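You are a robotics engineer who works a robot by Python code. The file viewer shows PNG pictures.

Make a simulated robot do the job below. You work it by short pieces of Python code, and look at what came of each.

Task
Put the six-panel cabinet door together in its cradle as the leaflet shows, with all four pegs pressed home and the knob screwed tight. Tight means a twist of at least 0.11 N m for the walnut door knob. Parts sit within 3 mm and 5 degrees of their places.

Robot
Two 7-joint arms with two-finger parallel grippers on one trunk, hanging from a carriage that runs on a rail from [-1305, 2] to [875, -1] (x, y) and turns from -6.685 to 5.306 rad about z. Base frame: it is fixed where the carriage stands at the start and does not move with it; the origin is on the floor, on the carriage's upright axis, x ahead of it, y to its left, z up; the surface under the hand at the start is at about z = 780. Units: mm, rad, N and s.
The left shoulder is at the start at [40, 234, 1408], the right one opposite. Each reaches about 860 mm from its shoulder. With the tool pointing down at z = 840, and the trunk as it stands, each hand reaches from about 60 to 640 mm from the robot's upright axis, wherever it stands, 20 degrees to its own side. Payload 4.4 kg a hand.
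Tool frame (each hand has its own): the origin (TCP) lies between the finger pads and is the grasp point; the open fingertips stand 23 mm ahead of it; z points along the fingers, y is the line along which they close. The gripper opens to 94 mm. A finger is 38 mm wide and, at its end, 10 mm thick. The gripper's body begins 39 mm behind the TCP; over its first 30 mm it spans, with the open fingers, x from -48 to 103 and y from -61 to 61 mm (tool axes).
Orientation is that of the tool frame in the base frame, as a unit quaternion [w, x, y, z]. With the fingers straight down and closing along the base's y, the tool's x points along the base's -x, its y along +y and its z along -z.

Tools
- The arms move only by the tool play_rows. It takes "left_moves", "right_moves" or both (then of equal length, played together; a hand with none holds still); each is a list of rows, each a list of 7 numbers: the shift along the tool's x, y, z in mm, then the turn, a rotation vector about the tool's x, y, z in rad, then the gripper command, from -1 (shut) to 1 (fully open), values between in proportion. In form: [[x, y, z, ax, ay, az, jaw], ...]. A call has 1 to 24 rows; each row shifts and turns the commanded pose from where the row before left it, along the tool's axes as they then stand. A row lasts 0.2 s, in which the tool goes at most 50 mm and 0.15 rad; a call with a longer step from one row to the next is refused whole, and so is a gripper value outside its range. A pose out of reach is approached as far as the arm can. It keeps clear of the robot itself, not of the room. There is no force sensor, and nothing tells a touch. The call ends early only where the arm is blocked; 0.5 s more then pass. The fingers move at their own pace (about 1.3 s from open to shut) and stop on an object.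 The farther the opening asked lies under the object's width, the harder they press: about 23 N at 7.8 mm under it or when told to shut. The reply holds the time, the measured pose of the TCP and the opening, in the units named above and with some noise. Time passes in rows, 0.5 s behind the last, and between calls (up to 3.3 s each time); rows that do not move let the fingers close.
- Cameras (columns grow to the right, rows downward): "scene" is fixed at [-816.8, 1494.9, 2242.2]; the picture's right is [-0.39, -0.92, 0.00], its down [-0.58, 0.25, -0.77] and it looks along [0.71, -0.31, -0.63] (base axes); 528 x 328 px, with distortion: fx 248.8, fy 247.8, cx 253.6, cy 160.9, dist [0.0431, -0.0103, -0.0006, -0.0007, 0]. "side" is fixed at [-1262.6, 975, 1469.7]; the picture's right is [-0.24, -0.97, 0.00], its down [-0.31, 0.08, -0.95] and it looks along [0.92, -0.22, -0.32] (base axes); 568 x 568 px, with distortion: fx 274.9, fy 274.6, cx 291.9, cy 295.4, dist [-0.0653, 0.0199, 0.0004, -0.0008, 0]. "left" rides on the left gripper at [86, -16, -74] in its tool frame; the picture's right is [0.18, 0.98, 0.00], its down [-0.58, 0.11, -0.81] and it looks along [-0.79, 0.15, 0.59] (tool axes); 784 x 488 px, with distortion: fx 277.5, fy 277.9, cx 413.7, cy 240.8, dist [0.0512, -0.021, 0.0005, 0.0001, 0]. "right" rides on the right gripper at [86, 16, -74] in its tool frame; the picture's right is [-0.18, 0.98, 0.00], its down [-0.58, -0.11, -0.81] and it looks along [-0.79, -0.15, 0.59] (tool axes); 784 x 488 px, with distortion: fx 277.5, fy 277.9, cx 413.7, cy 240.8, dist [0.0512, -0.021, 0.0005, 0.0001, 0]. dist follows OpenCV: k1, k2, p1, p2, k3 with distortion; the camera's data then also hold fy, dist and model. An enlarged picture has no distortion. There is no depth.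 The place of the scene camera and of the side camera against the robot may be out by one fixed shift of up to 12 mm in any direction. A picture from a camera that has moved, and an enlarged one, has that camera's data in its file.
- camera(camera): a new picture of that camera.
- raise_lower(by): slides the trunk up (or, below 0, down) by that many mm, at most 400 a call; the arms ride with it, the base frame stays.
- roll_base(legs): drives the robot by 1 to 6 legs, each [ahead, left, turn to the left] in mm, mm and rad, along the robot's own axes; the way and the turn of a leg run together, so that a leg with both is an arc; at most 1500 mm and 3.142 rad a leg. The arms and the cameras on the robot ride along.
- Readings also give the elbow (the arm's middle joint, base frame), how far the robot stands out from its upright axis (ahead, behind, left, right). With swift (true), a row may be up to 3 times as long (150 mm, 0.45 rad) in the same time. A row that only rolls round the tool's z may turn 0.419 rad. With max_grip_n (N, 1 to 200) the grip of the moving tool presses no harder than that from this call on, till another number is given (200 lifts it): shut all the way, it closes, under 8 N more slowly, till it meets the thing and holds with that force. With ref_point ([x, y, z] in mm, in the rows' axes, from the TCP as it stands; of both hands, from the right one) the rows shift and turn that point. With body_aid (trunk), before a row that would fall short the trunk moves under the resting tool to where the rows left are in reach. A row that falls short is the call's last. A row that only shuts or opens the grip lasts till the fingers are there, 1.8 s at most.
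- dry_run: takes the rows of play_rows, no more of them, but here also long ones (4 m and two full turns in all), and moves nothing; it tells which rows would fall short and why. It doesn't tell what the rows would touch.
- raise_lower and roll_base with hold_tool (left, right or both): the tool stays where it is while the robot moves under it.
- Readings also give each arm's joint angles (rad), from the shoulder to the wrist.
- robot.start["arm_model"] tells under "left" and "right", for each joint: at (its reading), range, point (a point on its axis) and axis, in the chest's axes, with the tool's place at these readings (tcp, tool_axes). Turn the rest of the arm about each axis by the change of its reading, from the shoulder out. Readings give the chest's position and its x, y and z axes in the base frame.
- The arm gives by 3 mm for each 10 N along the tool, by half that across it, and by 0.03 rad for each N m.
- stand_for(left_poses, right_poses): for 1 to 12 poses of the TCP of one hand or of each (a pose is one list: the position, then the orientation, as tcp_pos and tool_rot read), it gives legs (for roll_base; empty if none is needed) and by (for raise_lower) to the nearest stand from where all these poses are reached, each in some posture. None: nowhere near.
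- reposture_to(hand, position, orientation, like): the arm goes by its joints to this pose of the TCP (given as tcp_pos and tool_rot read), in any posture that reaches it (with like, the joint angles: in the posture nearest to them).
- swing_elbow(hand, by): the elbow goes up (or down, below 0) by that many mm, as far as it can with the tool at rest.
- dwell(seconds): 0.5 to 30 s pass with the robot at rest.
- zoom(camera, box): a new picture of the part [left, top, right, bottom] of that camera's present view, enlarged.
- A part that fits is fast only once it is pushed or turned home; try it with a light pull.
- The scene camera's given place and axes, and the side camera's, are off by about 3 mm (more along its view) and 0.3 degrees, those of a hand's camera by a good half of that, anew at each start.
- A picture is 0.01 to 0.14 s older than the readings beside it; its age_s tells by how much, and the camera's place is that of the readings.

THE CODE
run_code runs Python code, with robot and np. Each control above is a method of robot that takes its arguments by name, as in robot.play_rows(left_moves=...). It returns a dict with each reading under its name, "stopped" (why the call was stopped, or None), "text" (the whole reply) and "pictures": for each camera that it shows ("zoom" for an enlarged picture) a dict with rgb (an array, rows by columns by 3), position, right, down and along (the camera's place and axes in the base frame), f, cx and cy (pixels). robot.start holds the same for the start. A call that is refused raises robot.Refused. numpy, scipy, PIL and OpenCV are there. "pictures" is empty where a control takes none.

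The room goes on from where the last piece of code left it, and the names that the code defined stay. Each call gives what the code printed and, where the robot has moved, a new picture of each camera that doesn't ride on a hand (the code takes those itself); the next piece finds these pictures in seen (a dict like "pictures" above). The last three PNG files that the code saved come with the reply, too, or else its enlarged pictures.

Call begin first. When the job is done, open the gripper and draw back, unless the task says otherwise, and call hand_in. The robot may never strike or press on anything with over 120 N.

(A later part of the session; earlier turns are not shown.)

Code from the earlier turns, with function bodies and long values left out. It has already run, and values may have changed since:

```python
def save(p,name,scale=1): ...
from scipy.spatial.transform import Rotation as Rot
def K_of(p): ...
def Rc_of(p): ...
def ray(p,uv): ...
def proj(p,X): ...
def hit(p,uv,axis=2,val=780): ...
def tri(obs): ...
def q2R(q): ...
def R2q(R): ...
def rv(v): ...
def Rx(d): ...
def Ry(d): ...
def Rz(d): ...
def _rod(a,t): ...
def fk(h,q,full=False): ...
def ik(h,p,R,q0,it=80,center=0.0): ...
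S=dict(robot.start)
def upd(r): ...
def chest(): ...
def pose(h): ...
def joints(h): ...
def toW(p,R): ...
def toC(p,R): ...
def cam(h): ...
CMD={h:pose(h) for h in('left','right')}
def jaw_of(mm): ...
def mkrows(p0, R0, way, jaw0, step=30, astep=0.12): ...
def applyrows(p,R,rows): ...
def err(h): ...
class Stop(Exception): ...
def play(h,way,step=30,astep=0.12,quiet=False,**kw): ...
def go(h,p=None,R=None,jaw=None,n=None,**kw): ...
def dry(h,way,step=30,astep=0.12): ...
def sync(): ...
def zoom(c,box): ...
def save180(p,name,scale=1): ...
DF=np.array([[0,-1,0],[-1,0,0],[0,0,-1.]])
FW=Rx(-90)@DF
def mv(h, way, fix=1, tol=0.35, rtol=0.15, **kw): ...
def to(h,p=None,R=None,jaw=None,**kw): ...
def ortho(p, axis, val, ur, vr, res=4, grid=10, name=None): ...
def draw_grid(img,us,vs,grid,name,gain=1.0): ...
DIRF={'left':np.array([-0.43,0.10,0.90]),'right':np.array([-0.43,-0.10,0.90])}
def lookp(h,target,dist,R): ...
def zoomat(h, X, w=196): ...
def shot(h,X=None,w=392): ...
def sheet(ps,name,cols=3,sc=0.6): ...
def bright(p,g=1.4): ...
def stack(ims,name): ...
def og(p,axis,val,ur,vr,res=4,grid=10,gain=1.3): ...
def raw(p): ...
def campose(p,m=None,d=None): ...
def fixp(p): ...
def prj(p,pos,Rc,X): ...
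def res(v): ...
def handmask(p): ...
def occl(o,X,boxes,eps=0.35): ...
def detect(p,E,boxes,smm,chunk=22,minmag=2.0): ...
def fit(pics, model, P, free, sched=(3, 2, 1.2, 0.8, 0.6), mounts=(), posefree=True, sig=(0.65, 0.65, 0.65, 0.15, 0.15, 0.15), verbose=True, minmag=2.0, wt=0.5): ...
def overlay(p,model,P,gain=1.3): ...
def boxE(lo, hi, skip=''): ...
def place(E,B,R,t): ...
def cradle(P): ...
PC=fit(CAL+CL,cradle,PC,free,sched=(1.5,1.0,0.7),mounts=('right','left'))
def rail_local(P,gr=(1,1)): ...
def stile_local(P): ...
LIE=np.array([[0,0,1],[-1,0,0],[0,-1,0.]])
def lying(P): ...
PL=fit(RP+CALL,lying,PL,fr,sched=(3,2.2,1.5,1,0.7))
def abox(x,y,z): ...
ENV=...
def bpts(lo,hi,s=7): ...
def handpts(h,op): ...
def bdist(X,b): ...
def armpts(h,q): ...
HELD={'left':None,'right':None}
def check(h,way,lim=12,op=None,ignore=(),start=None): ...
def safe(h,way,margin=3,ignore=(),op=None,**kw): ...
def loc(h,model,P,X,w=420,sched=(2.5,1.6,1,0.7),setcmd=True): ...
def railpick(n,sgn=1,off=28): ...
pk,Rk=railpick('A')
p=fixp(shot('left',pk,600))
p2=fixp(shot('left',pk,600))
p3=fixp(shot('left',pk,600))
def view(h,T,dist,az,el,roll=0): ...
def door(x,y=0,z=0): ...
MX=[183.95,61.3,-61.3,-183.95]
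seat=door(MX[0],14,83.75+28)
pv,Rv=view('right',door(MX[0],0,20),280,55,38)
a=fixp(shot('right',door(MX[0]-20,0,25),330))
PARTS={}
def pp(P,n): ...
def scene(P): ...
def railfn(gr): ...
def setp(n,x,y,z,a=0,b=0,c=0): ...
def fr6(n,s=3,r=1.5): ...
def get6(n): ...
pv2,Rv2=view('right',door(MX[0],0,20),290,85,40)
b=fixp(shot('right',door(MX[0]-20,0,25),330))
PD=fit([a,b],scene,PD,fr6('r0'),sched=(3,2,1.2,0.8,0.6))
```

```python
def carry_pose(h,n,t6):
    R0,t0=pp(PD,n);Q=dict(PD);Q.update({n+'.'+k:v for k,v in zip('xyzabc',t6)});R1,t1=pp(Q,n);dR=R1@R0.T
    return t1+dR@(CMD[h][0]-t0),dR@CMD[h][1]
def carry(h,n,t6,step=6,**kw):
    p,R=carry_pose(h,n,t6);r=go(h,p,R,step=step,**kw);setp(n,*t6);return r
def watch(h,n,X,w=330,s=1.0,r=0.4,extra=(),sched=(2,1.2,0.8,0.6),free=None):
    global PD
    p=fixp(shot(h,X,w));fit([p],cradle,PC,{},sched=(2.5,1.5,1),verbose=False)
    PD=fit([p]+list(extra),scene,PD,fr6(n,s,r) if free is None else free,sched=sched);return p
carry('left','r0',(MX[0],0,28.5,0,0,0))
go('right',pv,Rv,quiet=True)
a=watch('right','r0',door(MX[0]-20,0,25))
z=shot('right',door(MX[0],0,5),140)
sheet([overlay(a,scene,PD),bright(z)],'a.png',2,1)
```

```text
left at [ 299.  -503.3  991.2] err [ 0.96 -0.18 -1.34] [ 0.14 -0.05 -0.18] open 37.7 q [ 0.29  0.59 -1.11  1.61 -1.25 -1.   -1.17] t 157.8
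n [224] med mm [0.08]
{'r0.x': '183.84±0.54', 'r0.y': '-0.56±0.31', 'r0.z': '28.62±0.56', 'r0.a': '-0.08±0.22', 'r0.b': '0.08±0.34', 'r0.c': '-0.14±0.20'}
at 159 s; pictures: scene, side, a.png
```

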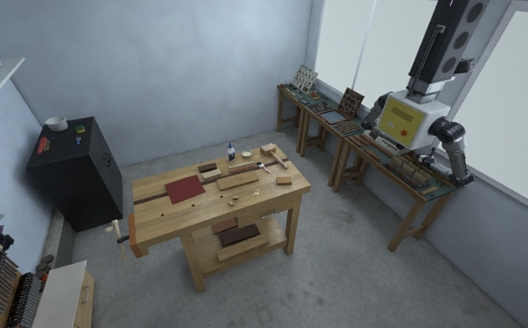

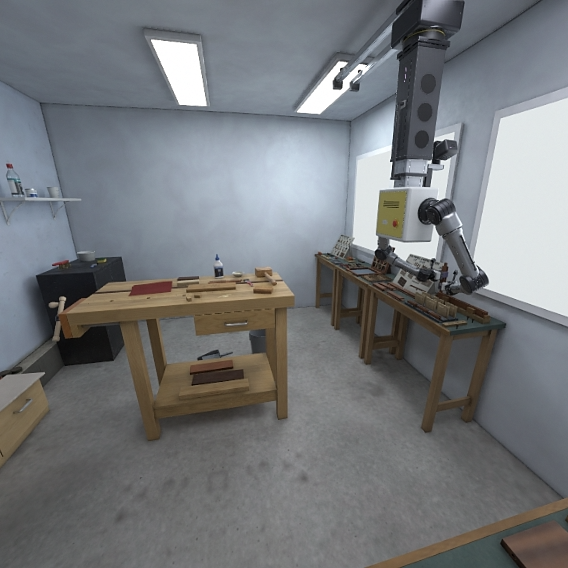

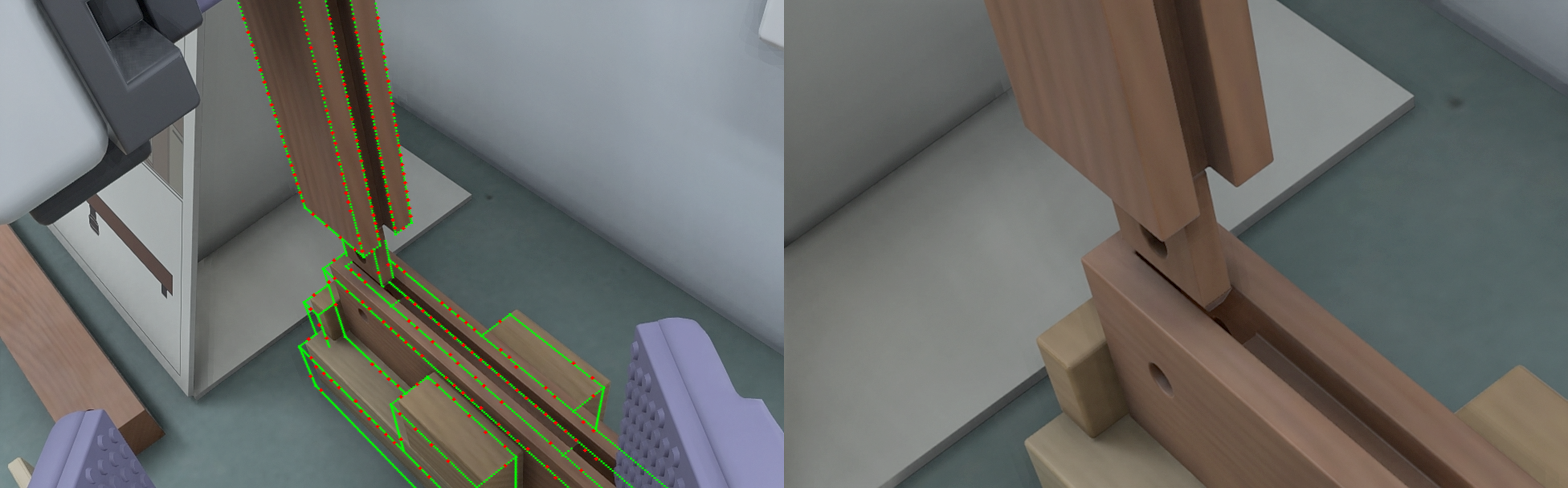

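```python
carry('left','r0',(MX[0],0,27.5,0,0,0),quiet=True)
ims=[]
for zz in(22,14,4):
    carry('left','r0',(MX[0],0,zz,0,0,0),step=3)
    a=watch('right','r0',door(MX[0]-20,0,25));ims.append(bright(shot('right',door(MX[0],0,5),140)))
    if get6('r0')[2]>zz+1.2: print('lag');break
    setp('r0',MX[0],0,zz)
sheet(ims,'a.png',2,1)
```

```text
left at [ 298.1 -502.6  983. ] err [ 0.15  0.12 -2.95] [-0.23 -0.13  0.07] open 37.7 q [ 0.3   0.59 -1.13  1.59 -1.26 -1.02 -1.15] t 161.0
n [280] med mm [0.05]
{'r0.x': '183.45±0.54', 'r0.y': '0.76±0.29', 'r0.z': '21.45±0.58', 'r0.a': '0.01±0.21', 'r0.b': '-0.06±0.34', 'r0.c': '0.00±0.20'}
left at [ 297.9 -502.1  975. ] err [-0.05  0.62 -2.95] [-0.4  -0.19 -0.1 ] open 37.7 q [ 0.3   0.58 -1.14  1.56 -1.28 -1.02 -1.12] t 161.8
n [267] med mm [0.05]
{'r0.x': '183.42±0.54', 'r0.y': '0.85±0.29', 'r0.z': '13.37±0.60', 'r0.a': '-0.09±0.21', 'r0.b': '0.00±0.34', 'r0.c': '-0.03±0.20'}
left at [ 297.4 -503.4  964.4] err [-0.55 -0.68 -3.55] [ 0.   -0.25 -0.04] open 37.7 q [ 0.3   0.56 -1.14  1.52 -1.3  -1.01 -1.09] t 163.2
n [249] med mm [0.06]
{'r0.x': '183.17±0.54', 'r0.y': '0.66±0.29', 'r0.z': '2.82±0.63', 'r0.a': '0.03±0.22', 'r0.b': '0.01±0.34', 'r0.c': '-0.01±0.22'}
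at 163 s; pictures: scene, side, a.png
```

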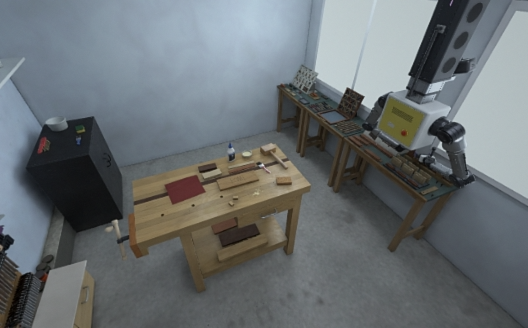

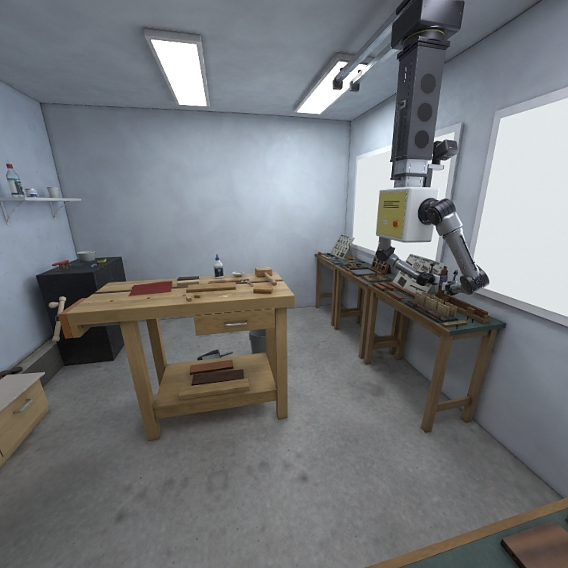

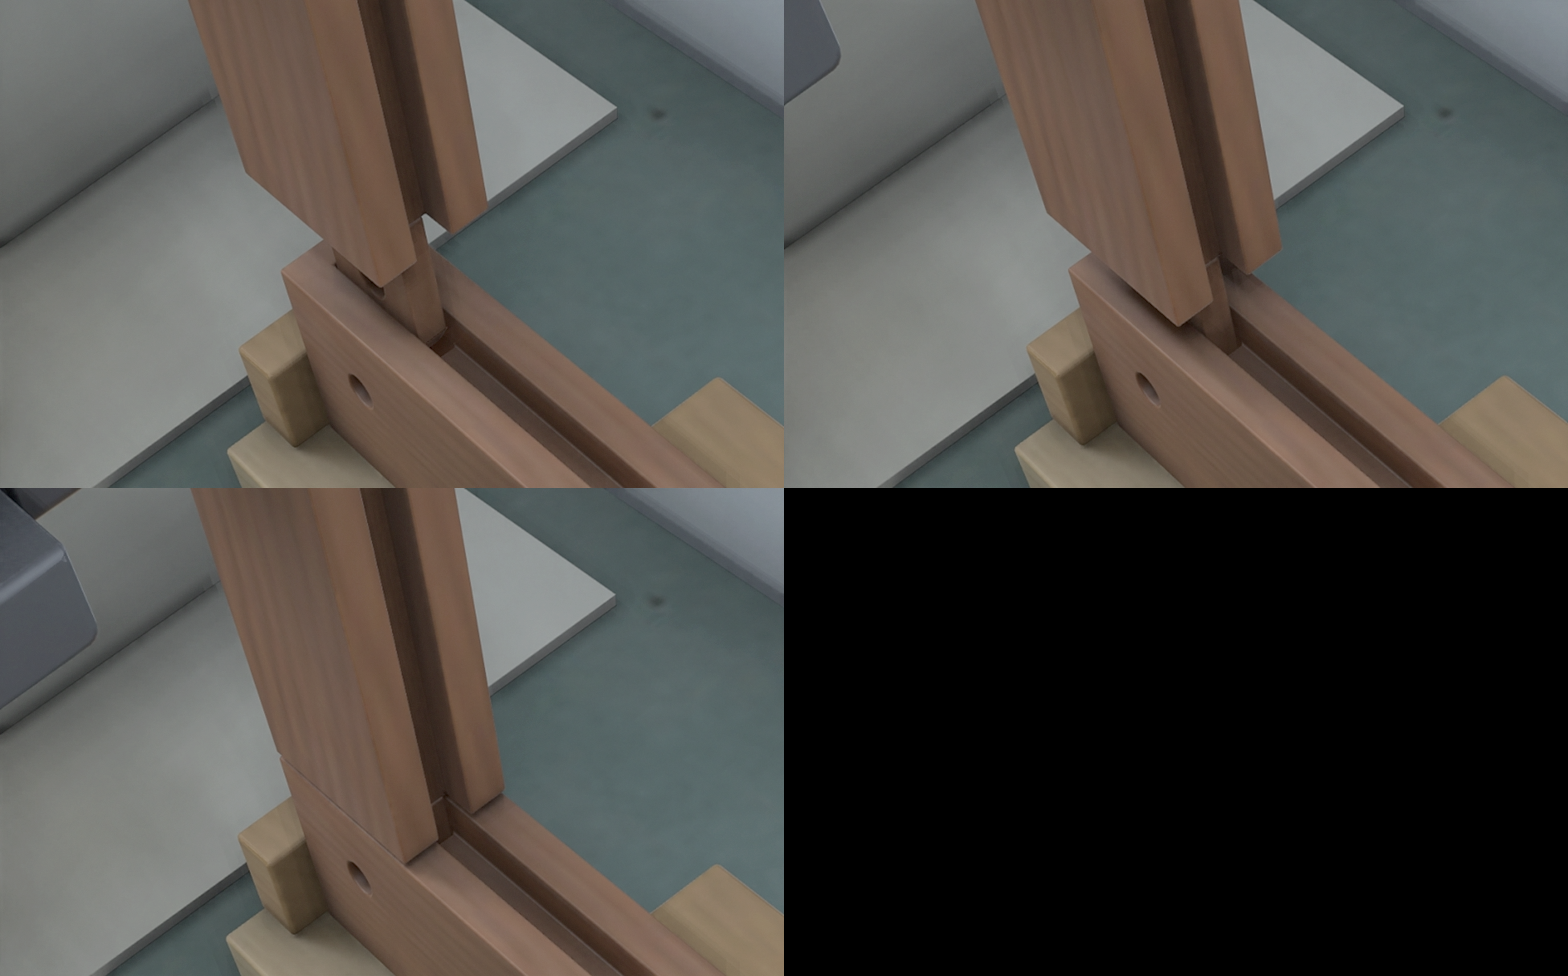

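```python
setp('r0',MX[0]-0.3,0.4,3.2)
carry('left','r0',(MX[0],0,-2.5,0,0,0),step=1.5)
setp('r0',MX[0],0,0)
a=watch('right','r0',door(MX[0]-20,0,25),s=0.7);ims=[bright(shot('right',door(MX[0],0,5),140))]
go('left',CMD['left'][0]+[0,0,2.3],n=2)
go('left',jaw=jaw_of(52))
HELD['left']=None
go('left',CMD['left'][0]+[0,45,0],step=10)
a=watch('right','r0',door(MX[0]-20,0,25),s=0.7);ims+=[bright(shot('right',door(MX[0],0,5),140)),overlay(a,scene,PD)]
sheet(ims,'a.png',2,1)
```

```text
left at [ 299.2 -503.5  963.5] err [ 0.95 -0.37  1.25] [ 0.06 -0.08 -0.21] open 37.7 q [ 0.3   0.56 -1.14  1.51 -1.3  -1.01 -1.09] t 164.2
n [251] med mm [0.07]
{'r0.x': '184.19±0.43', 'r0.y': '0.22±0.24', 'r0.z': '0.30±0.49', 'r0.a': '0.17±0.22', 'r0.b': '-0.09±0.34', 'r0.c': '0.04±0.21'}
left at [ 299.2 -503.3  963.4] err [ 0.95 -0.17 -1.15] [-0.17 -0.08  0.02] open 37.7 q [ 0.3   0.56 -1.14  1.51 -1.31 -1.01 -1.08] t 164.9
left at [ 299.  -503.1  961.3] err [ 0.75  0.03 -3.25] [ 0.29 -0.31  0.02] open 51.6 q [ 0.3   0.56 -1.14  1.51 -1.3  -1.01 -1.09] t 165.7
left at [ 299.2 -457.1  961.3] err [ 0.95  1.03 -3.25] [ 0.17 -0.31 -0.1 ] open 51.6 q [ 0.21  0.6  -1.15  1.61 -1.33 -1.07 -1.11] t 167.6
n [268] med mm [0.06]
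{'r0.x': '184.12±0.42', 'r0.y': '0.30±0.23', 'r0.z': '0.44±0.49', 'r0.a': '0.17±0.20', 'r0.b': '-0.13±0.33', 'r0.c': '0.04±0.19'}
at 168 s; pictures: scene, side, a.png
```

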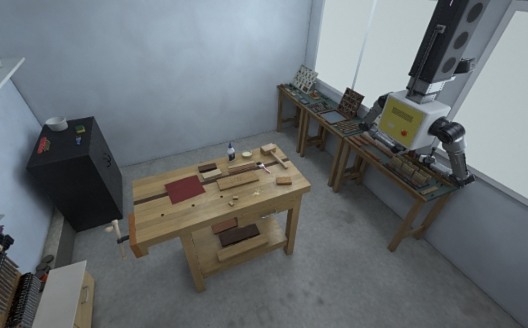

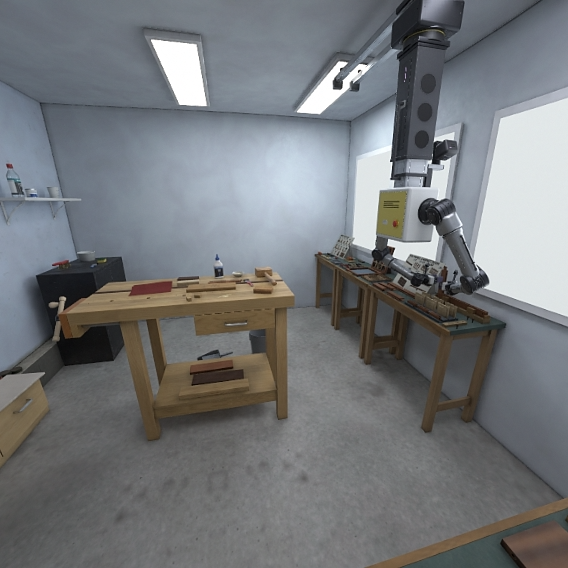

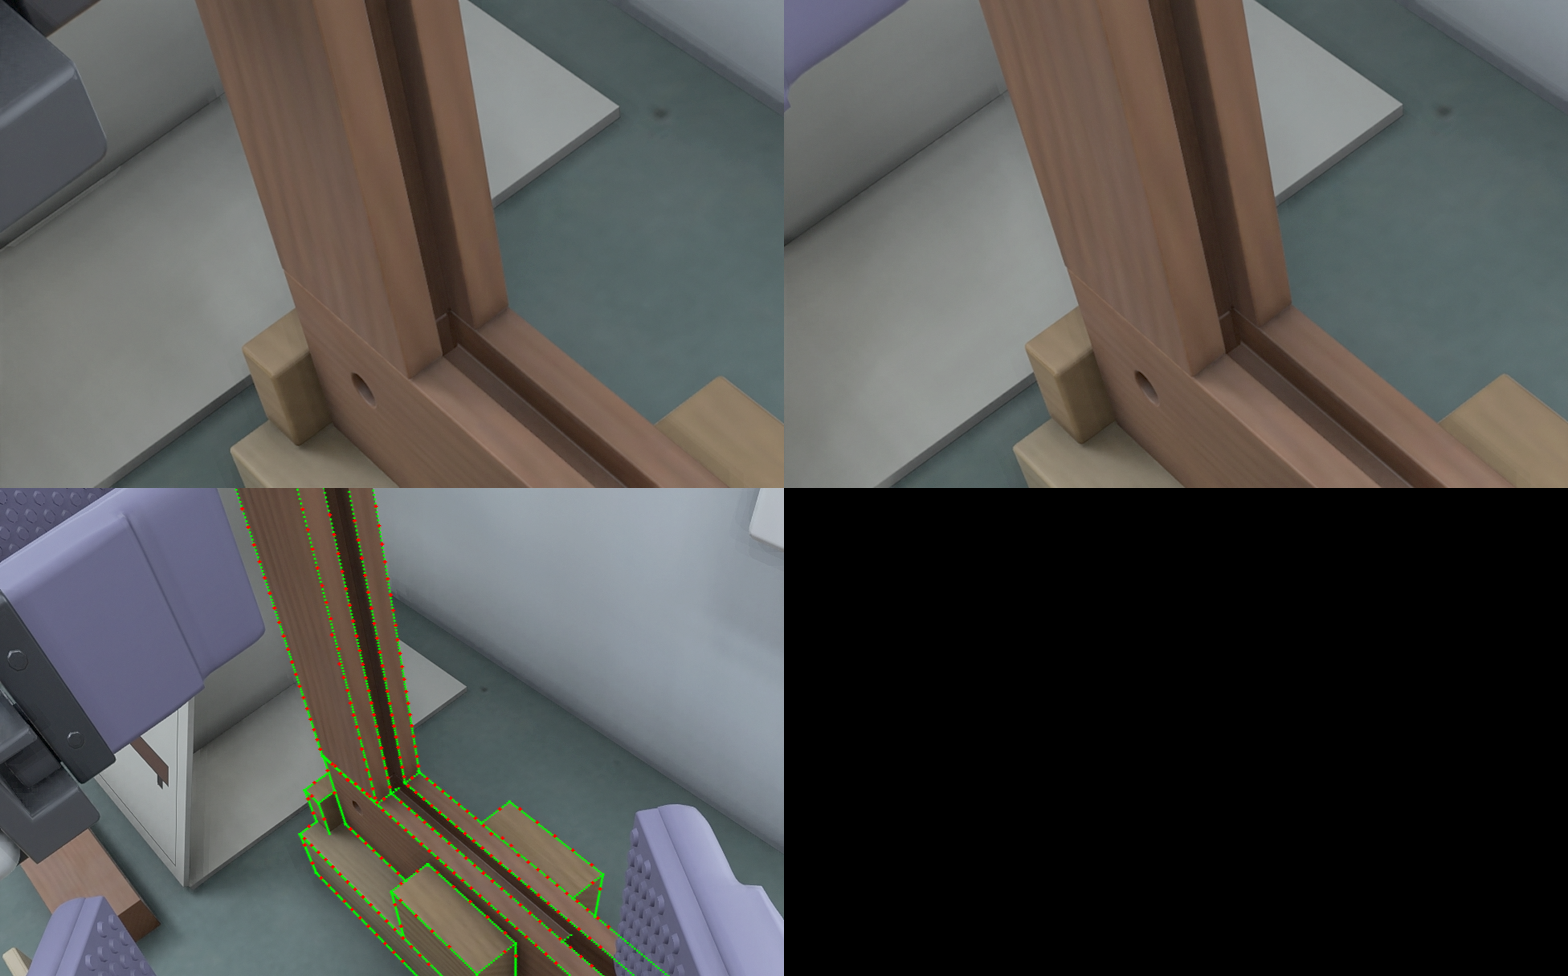

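```python
LY={'B':(0,1),'C':(1,1),'D':(1,1)}
def lying(P):
    E=[];B=[]
    for n,gr in LY.items():
        e,b=place(*rail_local(P,gr),Rz(P[n+'a'])@LIE,(P[n+'x'],P[n+'y'],P['tz']+P['rt']/2));E+=e;B+=b
    e,b=place(*stile_local(P),Rz(P['Sa'])@Rx(90),(P['Sx'],P['Sy'],P['tz']+P['rt']/2));E+=e;B+=b
    return np.array(E),B
def envrail(i):
    c=door(MX[i]);ENV['r%d'%i]=abox((c[0]-19,c[0]+19),(c[1]-11,c[1]+11),(849,1017.2));ENV['t%d'%i]=abox((c[0]-12,c[0]+12),(c[1]-3,c[1]+3),(1017,1043.3))
envrail(0)
def pick_rail(n,sgn=1,pre=()):
    pk,Rk=railpick(n,sgn);pk[2]=806.5
    safe('left',list(pre)+[(pk+[0,0,130],Rk,jaw_of(50)),(pk+[0,0,45],Rk)])
    p=loc('left',lying,PL,pk,600)
    go('left',pk+[0,0,25],Rk,quiet=True);go('left',pk,Rk,step=10)
    go('left',jaw=-1)
    assert 35<S['left_opening']<40
    del ENV['rail'+n];del LY[n]
    go('left',pk+[0,0,60],Rk,step=15)
    HELD['left']=bpts((-28-110,-19,3),(-28+110,19,25),6)
    return pk,Rk,p
def hover_rail(i,gr,pre,azs=(55,85)):
    global PD
    n='r%d'%i;seat=door(MX[i],14,83.75+28)
    safe('left',list(pre)+[(seat+[0,90,60],FW),(seat+[0,0,60],FW),(seat+[0,0,37],FW)])
    ps=[]
    for az in azs:
        pv,Rv=view('right',door(MX[i],0,20),290,az,40);safe('right',[(pv,Rv)],quiet=True)
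        ps.append(fixp(shot('right',door(MX[i]-20,0,25),330)))
    PARTS[n]=railfn(gr);setp(n,MX[i],0,35)
    fit(ps,cradle,PC,{},sched=(2.5,1.5,1))
    PD=fit(ps,scene,PD,fr6(n),sched=(3.5,2.5,1.5,0.9,0.6))
    return ps
safe('right',[view('right',door(MX[1],0,20),290,55,40)])
pk,Rk,p=pick_rail('D',1,[((330,-380,1000),FW),((430,-300,1000),DF)])
ps=hover_rail(1,(1,1),[(pk+[0,0,170],Rk),((420,-300,1030),DF),((330,-370,1030),FW)])
sheet([overlay(x,scene,PD) for x in ps]+[p],'a.png',2,1)
```

```text
check right ikerr 0.0 q [ 0.59  0.7  -1.54  1.63 -1.82 -0.28 -0.54] {}
right at [  28.9 -432.9  955.5] err [ 0.07 -2.74  0.57] [-0.42 -0.39  0.01] open 93.9 q [ 0.6   0.69 -1.54  1.62 -1.85 -0.29 -0.51] t 169.0
check left ikerr 0.0 q [ 0.03  1.07 -1.01  1.82  0.65 -0.94 -0.69] {}
left at [ 488.4 -246.5  849.1] err [ 0.84  2.51 -2.4 ] [ 0.11 -0.11 -0.13] open 49.8 q [ 0.02  1.07 -1.01  1.81  0.64 -0.94 -0.69] t 176.8
n [184] med mm [0.05]
{}
loc left [ 488.19 -247.15  849.36] vs cmd [ 0.64  1.86 -2.14] [-0.01 -0.08 -0.17] d [-0.95 -0.72  0.04  0.02  0.04  0.09]
left at [ 488.1 -251.   807.5] err [ 0.54 -1.99  1.  ] [ 0.11 -0.11  0.45] open 49.8 q [ 0.04  0.98 -1.03  1.66  0.64 -0.88 -0.74] t 178.6
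left at [ 488.1 -250.9  807.3] err [ 0.54 -1.89  0.8 ] [ 0.11 -0.11  0.45] open 37.9 q [ 0.04  0.98 -1.03  1.66  0.64 -0.88 -0.74] t 179.6
left at [ 486.9 -250.2  869.2] err [-0.66 -1.19  2.7 ] [ 0.11 -0.23  0.33] open 37.9 q [ 0.03  1.1  -1.    1.88  0.66 -0.97 -0.67] t 180.9
check left ikerr 0.0 q [ 0.32  0.33 -1.14  1.53 -1.24 -1.07 -1.36] {('held', 'stile0'): (10.8, [176.0, -503.0, 998.0]), ('held', 'panels'): (9.8, [339.0, -363.0, 1030.0])}
left at [ 178.9 -507.9  997.4] err [ 3.32 -4.78 -0.96] [ 0.17 -0.06  0.29] open 37.9 q [ 0.34  0.34 -1.15  1.52 -1.23 -1.07 -1.35] t 190.2
check right ikerr 0.0 q [ 0.59  0.69 -1.53  1.62 -1.83 -0.28 -0.53] {}
check right ikerr 0.0 q [ 1.15  0.42 -2.3   1.06 -2.49 -0.9   0.5 ] {}
n [197, 140] med mm [0.08, 0.17]
{}
n [294, 168] med mm [0.1, 0.14]
{'r1.x': '53.11±0.41', 'r1.y': '1.75±0.15', 'r1.z': '33.18±0.70', 'r1.a': '0.95±0.16', 'r1.b': '-0.99±0.44', 'r1.c': '-2.16±0.24'}
at 192 s; pictures: scene, side, a.png
```

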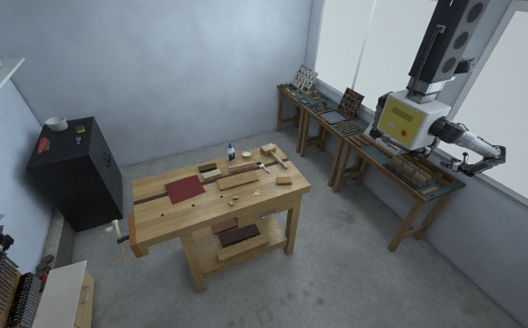

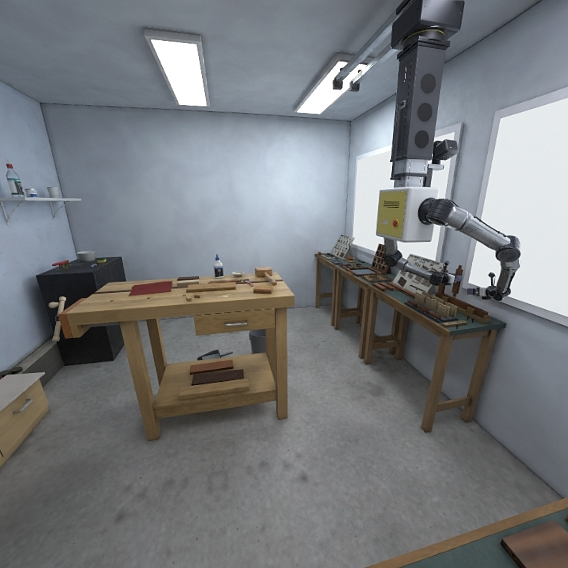

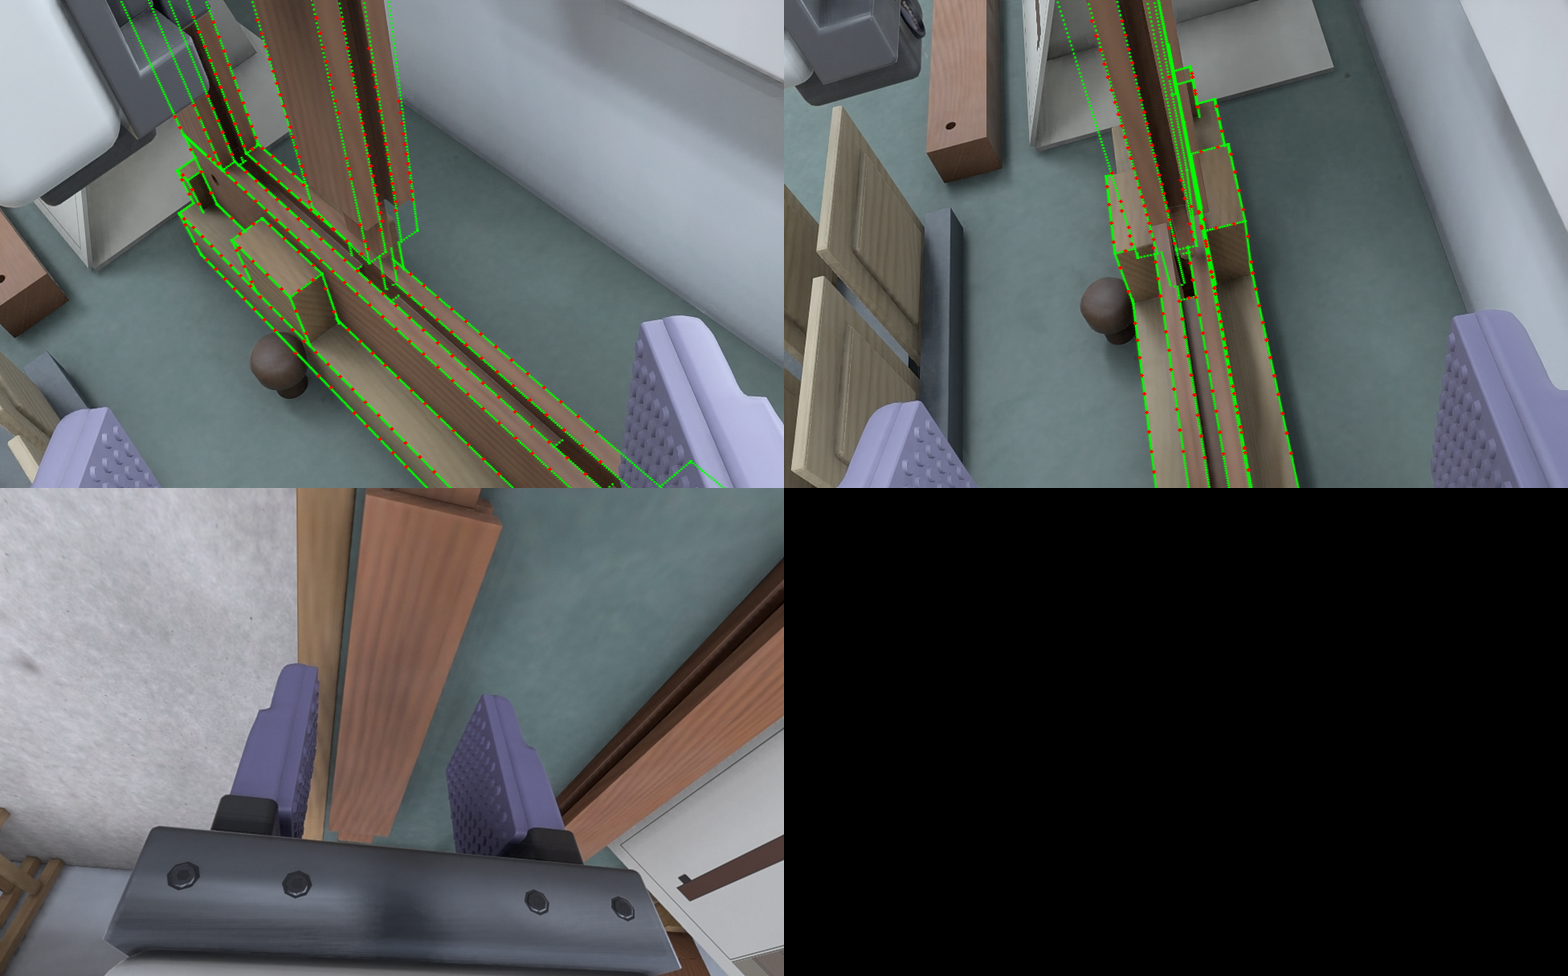

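```python
def set_from_hand(n,h,off,Rrel):
    p,R=pose(h);Rd=Rz(PC['yaw']);t=Rd.T@(p+R@np.array(off,float)-door(0));a=np.degrees(Rot.from_matrix(Rd.T@R@Rrel).as_rotvec());setp(n,*t,*a);print('init',n,get6(n))
RREL=FW.T@np.eye(3)
set_from_hand('r1','left',(-111.75,0,14),RREL)
fit(ps,cradle,PC,{},sched=(2.5,1.5,1))
PD=fit(ps,scene,PD,fr6('r1'),sched=(3.5,2.5,1.5,0.9,0.6))
sheet([overlay(x,scene,PD) for x in ps],'a.png',2,1)
```

```text
init r1 [64.95 -3.92 36.09  0.23 -0.11  0.43]
n [197, 140] med mm [0.08, 0.17]
{}
n [318, 203] med mm [0.06, 0.13]
{'r1.x': '62.82±0.34', 'r1.y': '-4.05±0.13', 'r1.z': '36.62±0.33', 'r1.a': '0.35±0.14', 'r1.b': '-0.21±0.36', 'r1.c': '0.21±0.20'}
at 192 s; pictures: a.png
```

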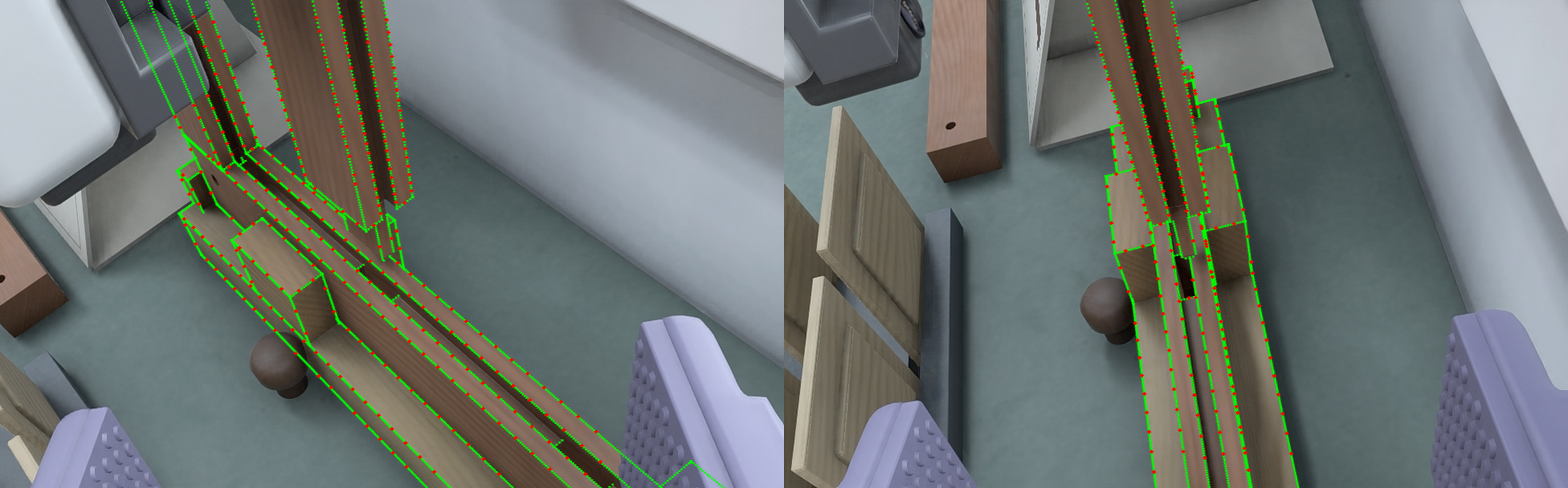

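```python
def insert_rail(i,az=55):
    n='r%d'%i;x=MX[i];X=door(x-20,0,25);ims=[]
    CMD['left']=pose('left')
    carry('left',n,(x,0,29,0,0,0),quiet=True)
    safe('right',[view('right',door(x,0,20),290,az,40)],quiet=True)
    a=watch('right',n,X,sched=(2.5,1.5,0.9,0.6));e=get6(n)
    if abs(e[0]-x)>1.6 or abs(e[1])>1.6: raise Stop('off %s'%e)
    setp(n,x+0.7*(e[0]-x),0.7*e[1],e[2])
    for zz in(22,14,3):
        carry('left',n,(x,0,zz,0,0,0),step=3,quiet=True)
        a=watch('right',n,X);e=get6(n)
        if zz!=14: ims.append(bright(shot('right',door(x,0,5),140)))
        if e[2]>zz+1.5: sheet(ims+[overlay(a,scene,PD)],'a.png',2,1);raise Stop('lag')
        setp(n,x+0.4*(e[0]-x),0.4*e[1],e[2])
    carry('left',n,(x,0,-2.3,0,0,0),step=1.5);setp(n,x,0,0)
    a=watch('right',n,X,s=0.7)
    if get6(n)[2]>1.0: raise Stop('not home')
    go('left',CMD['left'][0]+[0,0,2.3],n=2,quiet=True)
    go('left',jaw=jaw_of(52),quiet=True);HELD['left']=None
    go('left',CMD['left'][0]+[0,45,0],step=10)
    a=watch('right',n,X,s=0.7);ims+=[bright(shot('right',door(x,0,5),140)),overlay(a,scene,PD)]
    sheet(ims,'a.png',2,1);envrail(i)
insert_rail(1)
```

```text
check right ikerr 0.0 q [ 0.57  0.69 -1.51  1.62 -1.86 -0.27 -0.52] {}
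n [305] med mm [0.06]
{'r1.x': '60.81±0.56', 'r1.y': '0.82±0.28', 'r1.z': '28.76±0.58', 'r1.a': '0.03±0.21', 'r1.b': '-0.03±0.34', 'r1.c': '0.18±0.20'}
n [297] med mm [0.05]
{'r1.x': '61.45±0.57', 'r1.y': '-0.04±0.28', 'r1.z': '22.18±0.63', 'r1.a': '0.10±0.21', 'r1.b': '-0.05±0.34', 'r1.c': '0.05±0.21'}
n [277] med mm [0.08]
{'r1.x': '61.78±0.58', 'r1.y': '-0.57±0.29', 'r1.z': '14.55±0.69', 'r1.a': '1.10±0.23', 'r1.b': '-0.58±0.34', 'r1.c': '0.15±0.22'}
n [218] med mm [0.06]
{'r1.x': '61.43±0.62', 'r1.y': '0.92±0.29', 'r1.z': '2.17±0.68', 'r1.a': '0.70±0.23', 'r1.b': '-0.32±0.34', 'r1.c': '-0.09±0.24'}
left at [ 174.9 -503.9  961.4] err [-2.97 -0.42  2.57] [-0.8  -0.09 -0.13] open 37.4 q [ 0.33  0.29 -1.18  1.38 -1.33 -1.07 -1.2 ] t 199.0
n [207] med mm [0.07]
{'r1.x': '61.92±0.51', 'r1.y': '0.62±0.25', 'r1.z': '0.13±0.57', 'r1.a': '0.64±0.23', 'r1.b': '-0.35±0.34', 'r1.c': '-0.04±0.25'}
left at [ 176.5 -456.1  961.1] err [-1.37  2.38 -0.03] [-0.28  0.08 -0.31] open 51.6 q [ 0.25  0.34 -1.19  1.49 -1.35 -1.13 -1.26] t 202.3
n [235] med mm [0.05]
{'r1.x': '61.82±0.46', 'r1.y': '0.36±0.23', 'r1.z': '0.23±0.51', 'r1.a': '0.24±0.20', 'r1.b': '-0.12±0.33', 'r1.c': '-0.04±0.20'}
at 202 s; pictures: scene, side, a.png
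```

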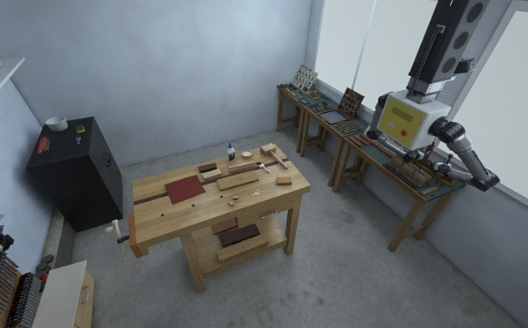

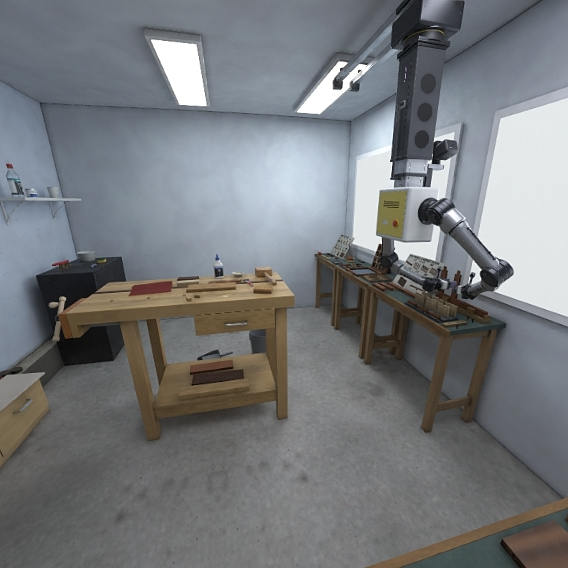

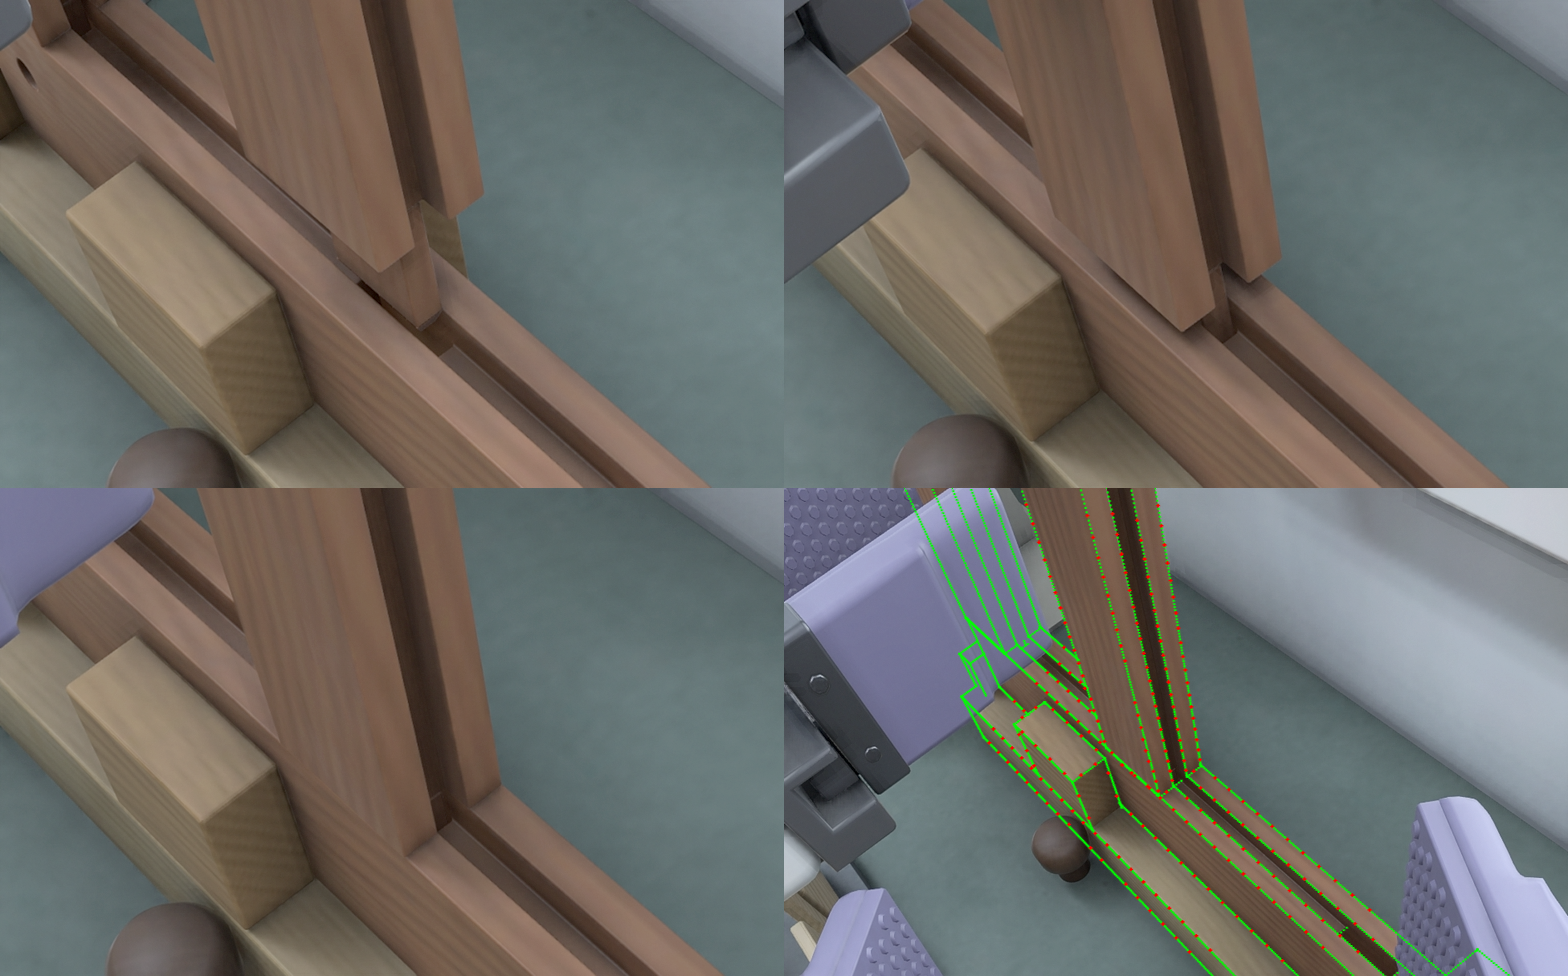

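```python
def hover_rail(i,gr,pre,azs=(55,85)):
    global PD
    n='r%d'%i;seat=door(MX[i],14,83.75+28)
    safe('left',list(pre)+[(seat+[0,90,60],FW)])
    CMD['left']=pose('left')
    safe('left',[(seat+[0,0,60],FW),(seat+[0,0,37],FW)])
    PARTS[n]=railfn(gr);set_from_hand(n,'left',(-111.75,0,14),RREL)
    ps=[]
    for az in azs:
        pv,Rv=view('right',door(MX[i],0,20),290,az,40);safe('right',[(pv,Rv)],quiet=True)
        ps.append(fixp(shot('right',door(MX[i]-20,0,25),330)))
    fit(ps,cradle,PC,{},sched=(2.5,1.5,1))
    PD=fit(ps,scene,PD,fr6(n),sched=(3.5,2.5,1.5,0.9,0.6))
    return ps
safe('right',[view('right',door(MX[2],0,20),290,55,40)])
pk,Rk,p=pick_rail('C',1,[((250,-380,1020),FW),((480,-300,1020),DF)])
ps=hover_rail(2,(1,1),[(pk+[0,0,170],Rk),((450,-300,1040),DF),((330,-370,1040),FW)])
sheet([overlay(x,scene,PD) for x in ps]+[p],'a.png',2,1)
```

```text
check right ikerr 0.0 q [ 0.78  0.89 -1.82  1.58 -2.14 -0.52 -0.08] {}
right at [ -92.5 -432.9  956.2] err [ 1.27 -2.93  1.27] [ 0.14 -0.06  0.2 ] open 93.9 q [ 0.79  0.89 -1.82  1.58 -2.15 -0.52 -0.07] t 203.7
check left ikerr 0.0 q [ 0.2   1.16 -0.99  1.18  1.39 -0.73 -1.5 ] {('cam', 'kumiko'): (-2.5, [719.0, -318.0, 852.0])}
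Traceback (most recent call last):
  File "code39", line 17, in <module>
    pk,Rk,p=pick_rail('C',1,[((250,-380,1020),FW),((480,-300,1020),DF)])
            ~~~~~~~~~^^^^^^^^^^^^^^^^^^^^^^^^^^^^^^^^^^^^^^^^^^^^^^^^^^^
  File "code36", line 14, in pick_rail
    safe('left',list(pre)+[(pk+[0,0,130],Rk,jaw_of(50)),(pk+[0,0,45],Rk)])
    ~~~~^^^^^^^^^^^^^^^^^^^^^^^^^^^^^^^^^^^^^^^^^^^^^^^^^^^^^^^^^^^^^^^^^^
  File "code29", line 48, in safe
    if m<margin: raise Stop('clearance %.1f'%m)
                 ^^^^^^^^^^^^^^^^^^^^^^^^^^^^^^
Stop: clearance -2.5
at 204 s; pictures: scene, side
```

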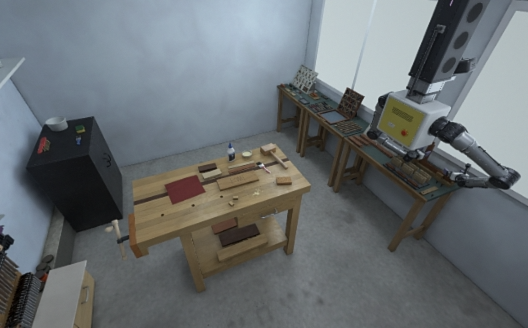

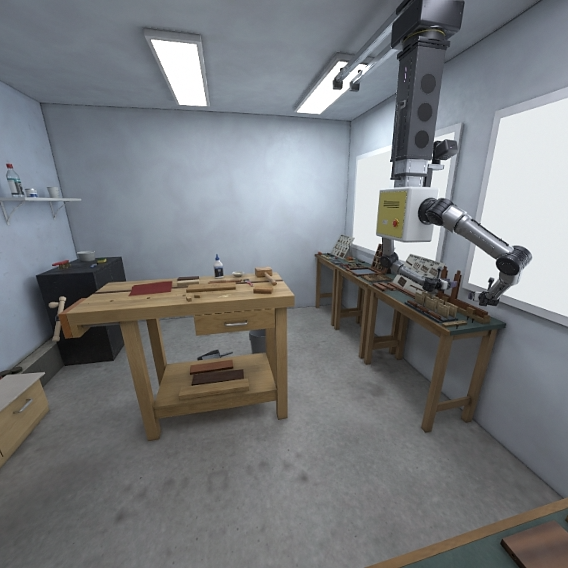

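```python
ENV['kumiko']=abox((830,1500),(-660,-216),(780,830));ENV['kumiko2']=abox((980,1500),(-660,-420),(780,1120))
pk,Rk,p=pick_rail('C',1,[((250,-380,1020),FW),((480,-300,1020),DF)])
ps=hover_rail(2,(1,1),[(pk+[0,0,170],Rk),((450,-300,1040),DF),((330,-370,1040),FW)])
sheet([overlay(x,scene,PD) for x in ps]+[p],'a.png',2,1)
```

```text
check left ikerr 0.0 q [ 0.2   1.16 -0.99  1.18  1.39 -0.73 -1.5 ] {}
left at [ 713.5 -322.4  847.1] err [-5.35 -4.49 -4.4 ] [-0.12  0.11 -0.16] open 49.9 q [ 0.2   1.14 -0.98  1.18  1.37 -0.73 -1.49] t 212.5
n [147] med mm [0.14]
{}
loc left [ 712.15 -320.29  846.86] vs cmd [-6.7  -2.38 -4.64] [-0.16  0.26 -0.04] d [-1.16  1.24  0.18  0.04  0.14  0.13]
left at [ 723.  -316.4  812. ] err [4.15 1.51 5.5 ] [-0.23 -0.01 -0.16] open 49.9 q [ 0.21  1.04 -0.97  0.99  1.42 -0.71 -1.63] t 214.1
left at [ 722.5 -316.3  811.8] err [3.65 1.61 5.3 ] [-0.11 -0.12 -0.16] open 37.1 q [ 0.21  1.04 -0.97  1.    1.41 -0.71 -1.62] t 215.0
left at [ 724.9 -316.3  871.1] err [6.05 1.61 4.6 ] [ 0.01 -0.23 -0.16] open 37.0 q [ 0.2   1.21 -1.    1.24  1.4  -0.74 -1.48] t 217.0
check left ikerr 0.0 q [ 0.19  0.09 -1.19  1.55 -1.37 -1.21 -1.54] {}
left at [  54.6 -408.2 1021.2] err [ 1.62  4.73 -0.16] [-0.11 -0.34  0.  ] open 37.0 q [ 0.18  0.09 -1.19  1.57 -1.38 -1.2  -1.55] t 226.3
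check left ikerr 0.0 q [ 0.34  0.02 -1.13  1.28 -1.34 -1.09 -1.39] {('held', 'stile0'): (10.8, [53.0, -503.0, 998.0])}
left at [  52.8 -503.3  997.6] err [-0.18 -0.37 -0.76] [-0.    0.11 -0.34] open 37.0 q [ 0.34  0.02 -1.12  1.28 -1.34 -1.07 -1.39] t 227.8
init r2 [-61.77  -0.37  36.24  -0.     0.11  -0.26]
check right ikerr 0.0 q [ 0.78  0.89 -1.81  1.58 -2.14 -0.52 -0.08] {}
check right ikerr 0.0 q [ 1.1   0.57 -2.26  0.93 -2.66 -1.12  0.6 ] {}
n [194, 148] med mm [0.11, 0.25]
{}
n [288, 185] med mm [0.1, 0.12]
{'r2.x': '-61.98±0.33', 'r2.y': '-3.55±0.14', 'r2.z': '33.60±0.61', 'r2.a': '-1.53±0.16', 'r2.b': '-0.05±0.40', 'r2.c': '1.48±0.18'}
at 230 s; pictures: scene, side, a.png
```

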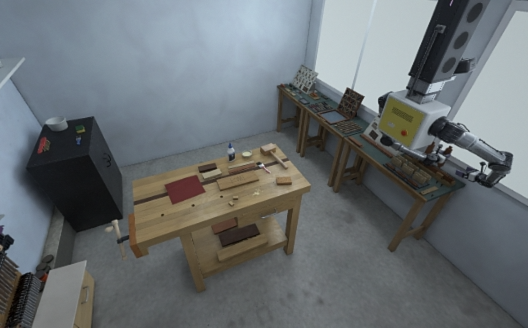

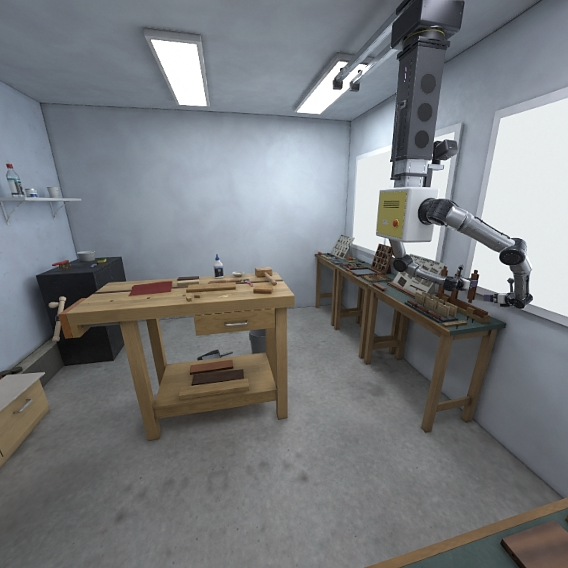

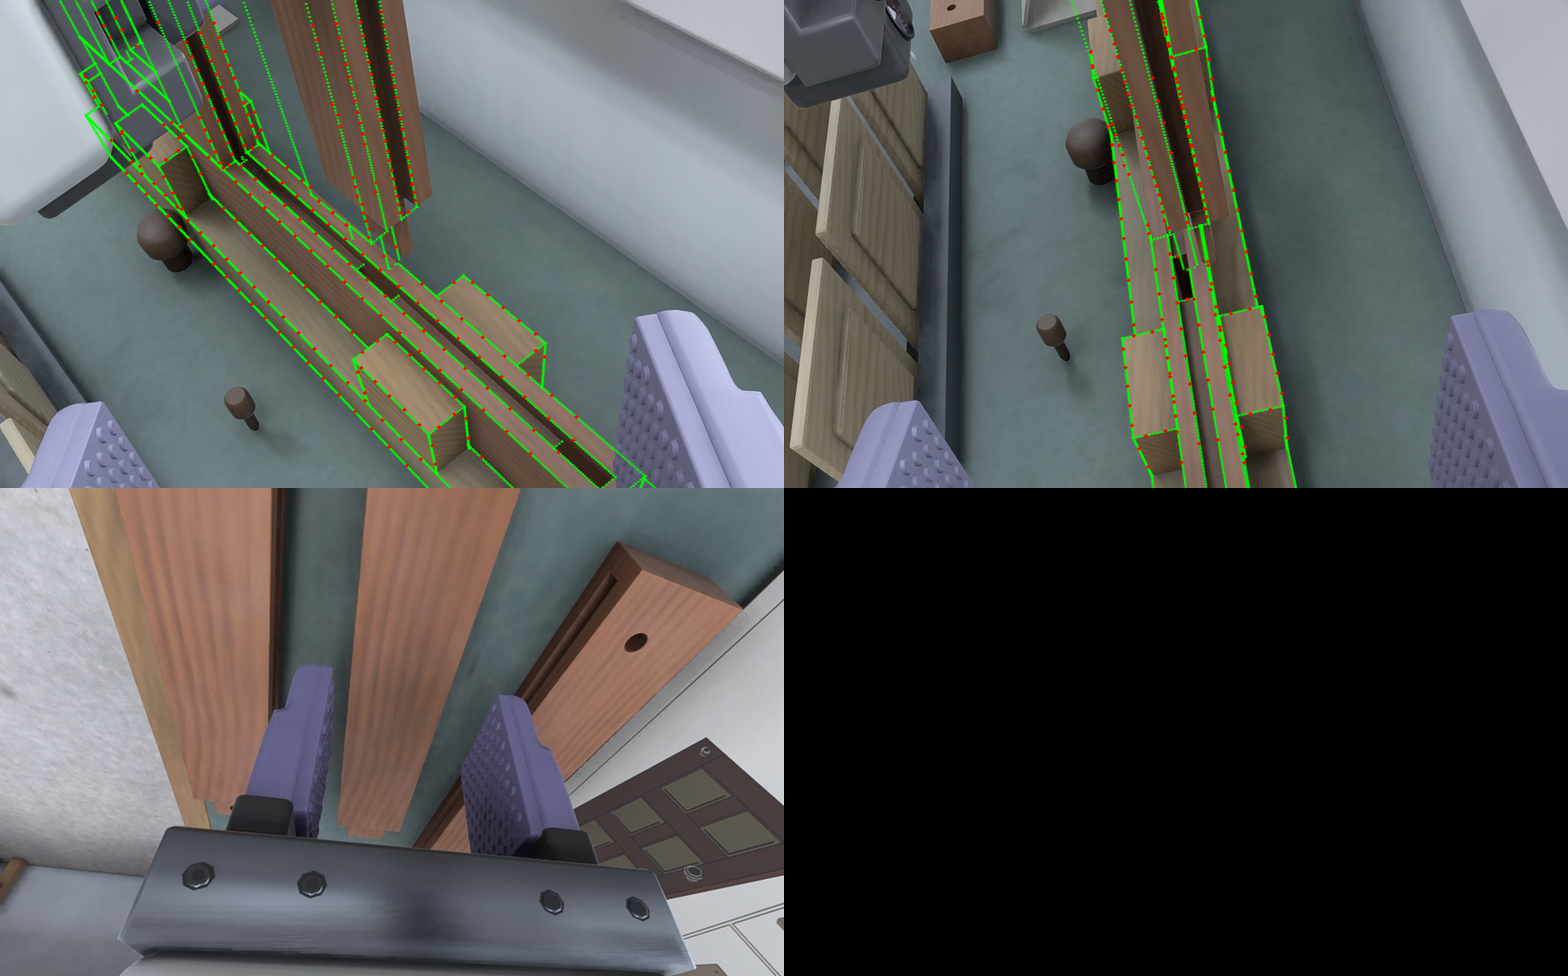

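```python
set_from_hand('r2','left',(-116,0,20.5),RREL)
fit(ps,cradle,PC,{},sched=(2.5,1.5,1))
PD=fit(ps,scene,PD,fr6('r2'),sched=(3.5,2.5,1.5,0.9,0.6))
c=fixp(shot('left',CMD['left'][0],600))
sheet([overlay(x,scene,PD) for x in ps+[c]],'a.png',2,1)
```

```text
init r2 [-61.4   -6.77  31.99  -0.     0.11  -0.26]
n [194, 151] med mm [0.11, 0.25]
{}
n [260, 164] med mm [0.09, 0.21]
{'r2.x': '-62.36±0.39', 'r2.y': '-5.59±0.19', 'r2.z': '31.33±0.60', 'r2.a': '4.01±0.21', 'r2.b': '0.28±0.49', 'r2.c': '0.14±0.48'}
at 230 s; pictures: a.png
```

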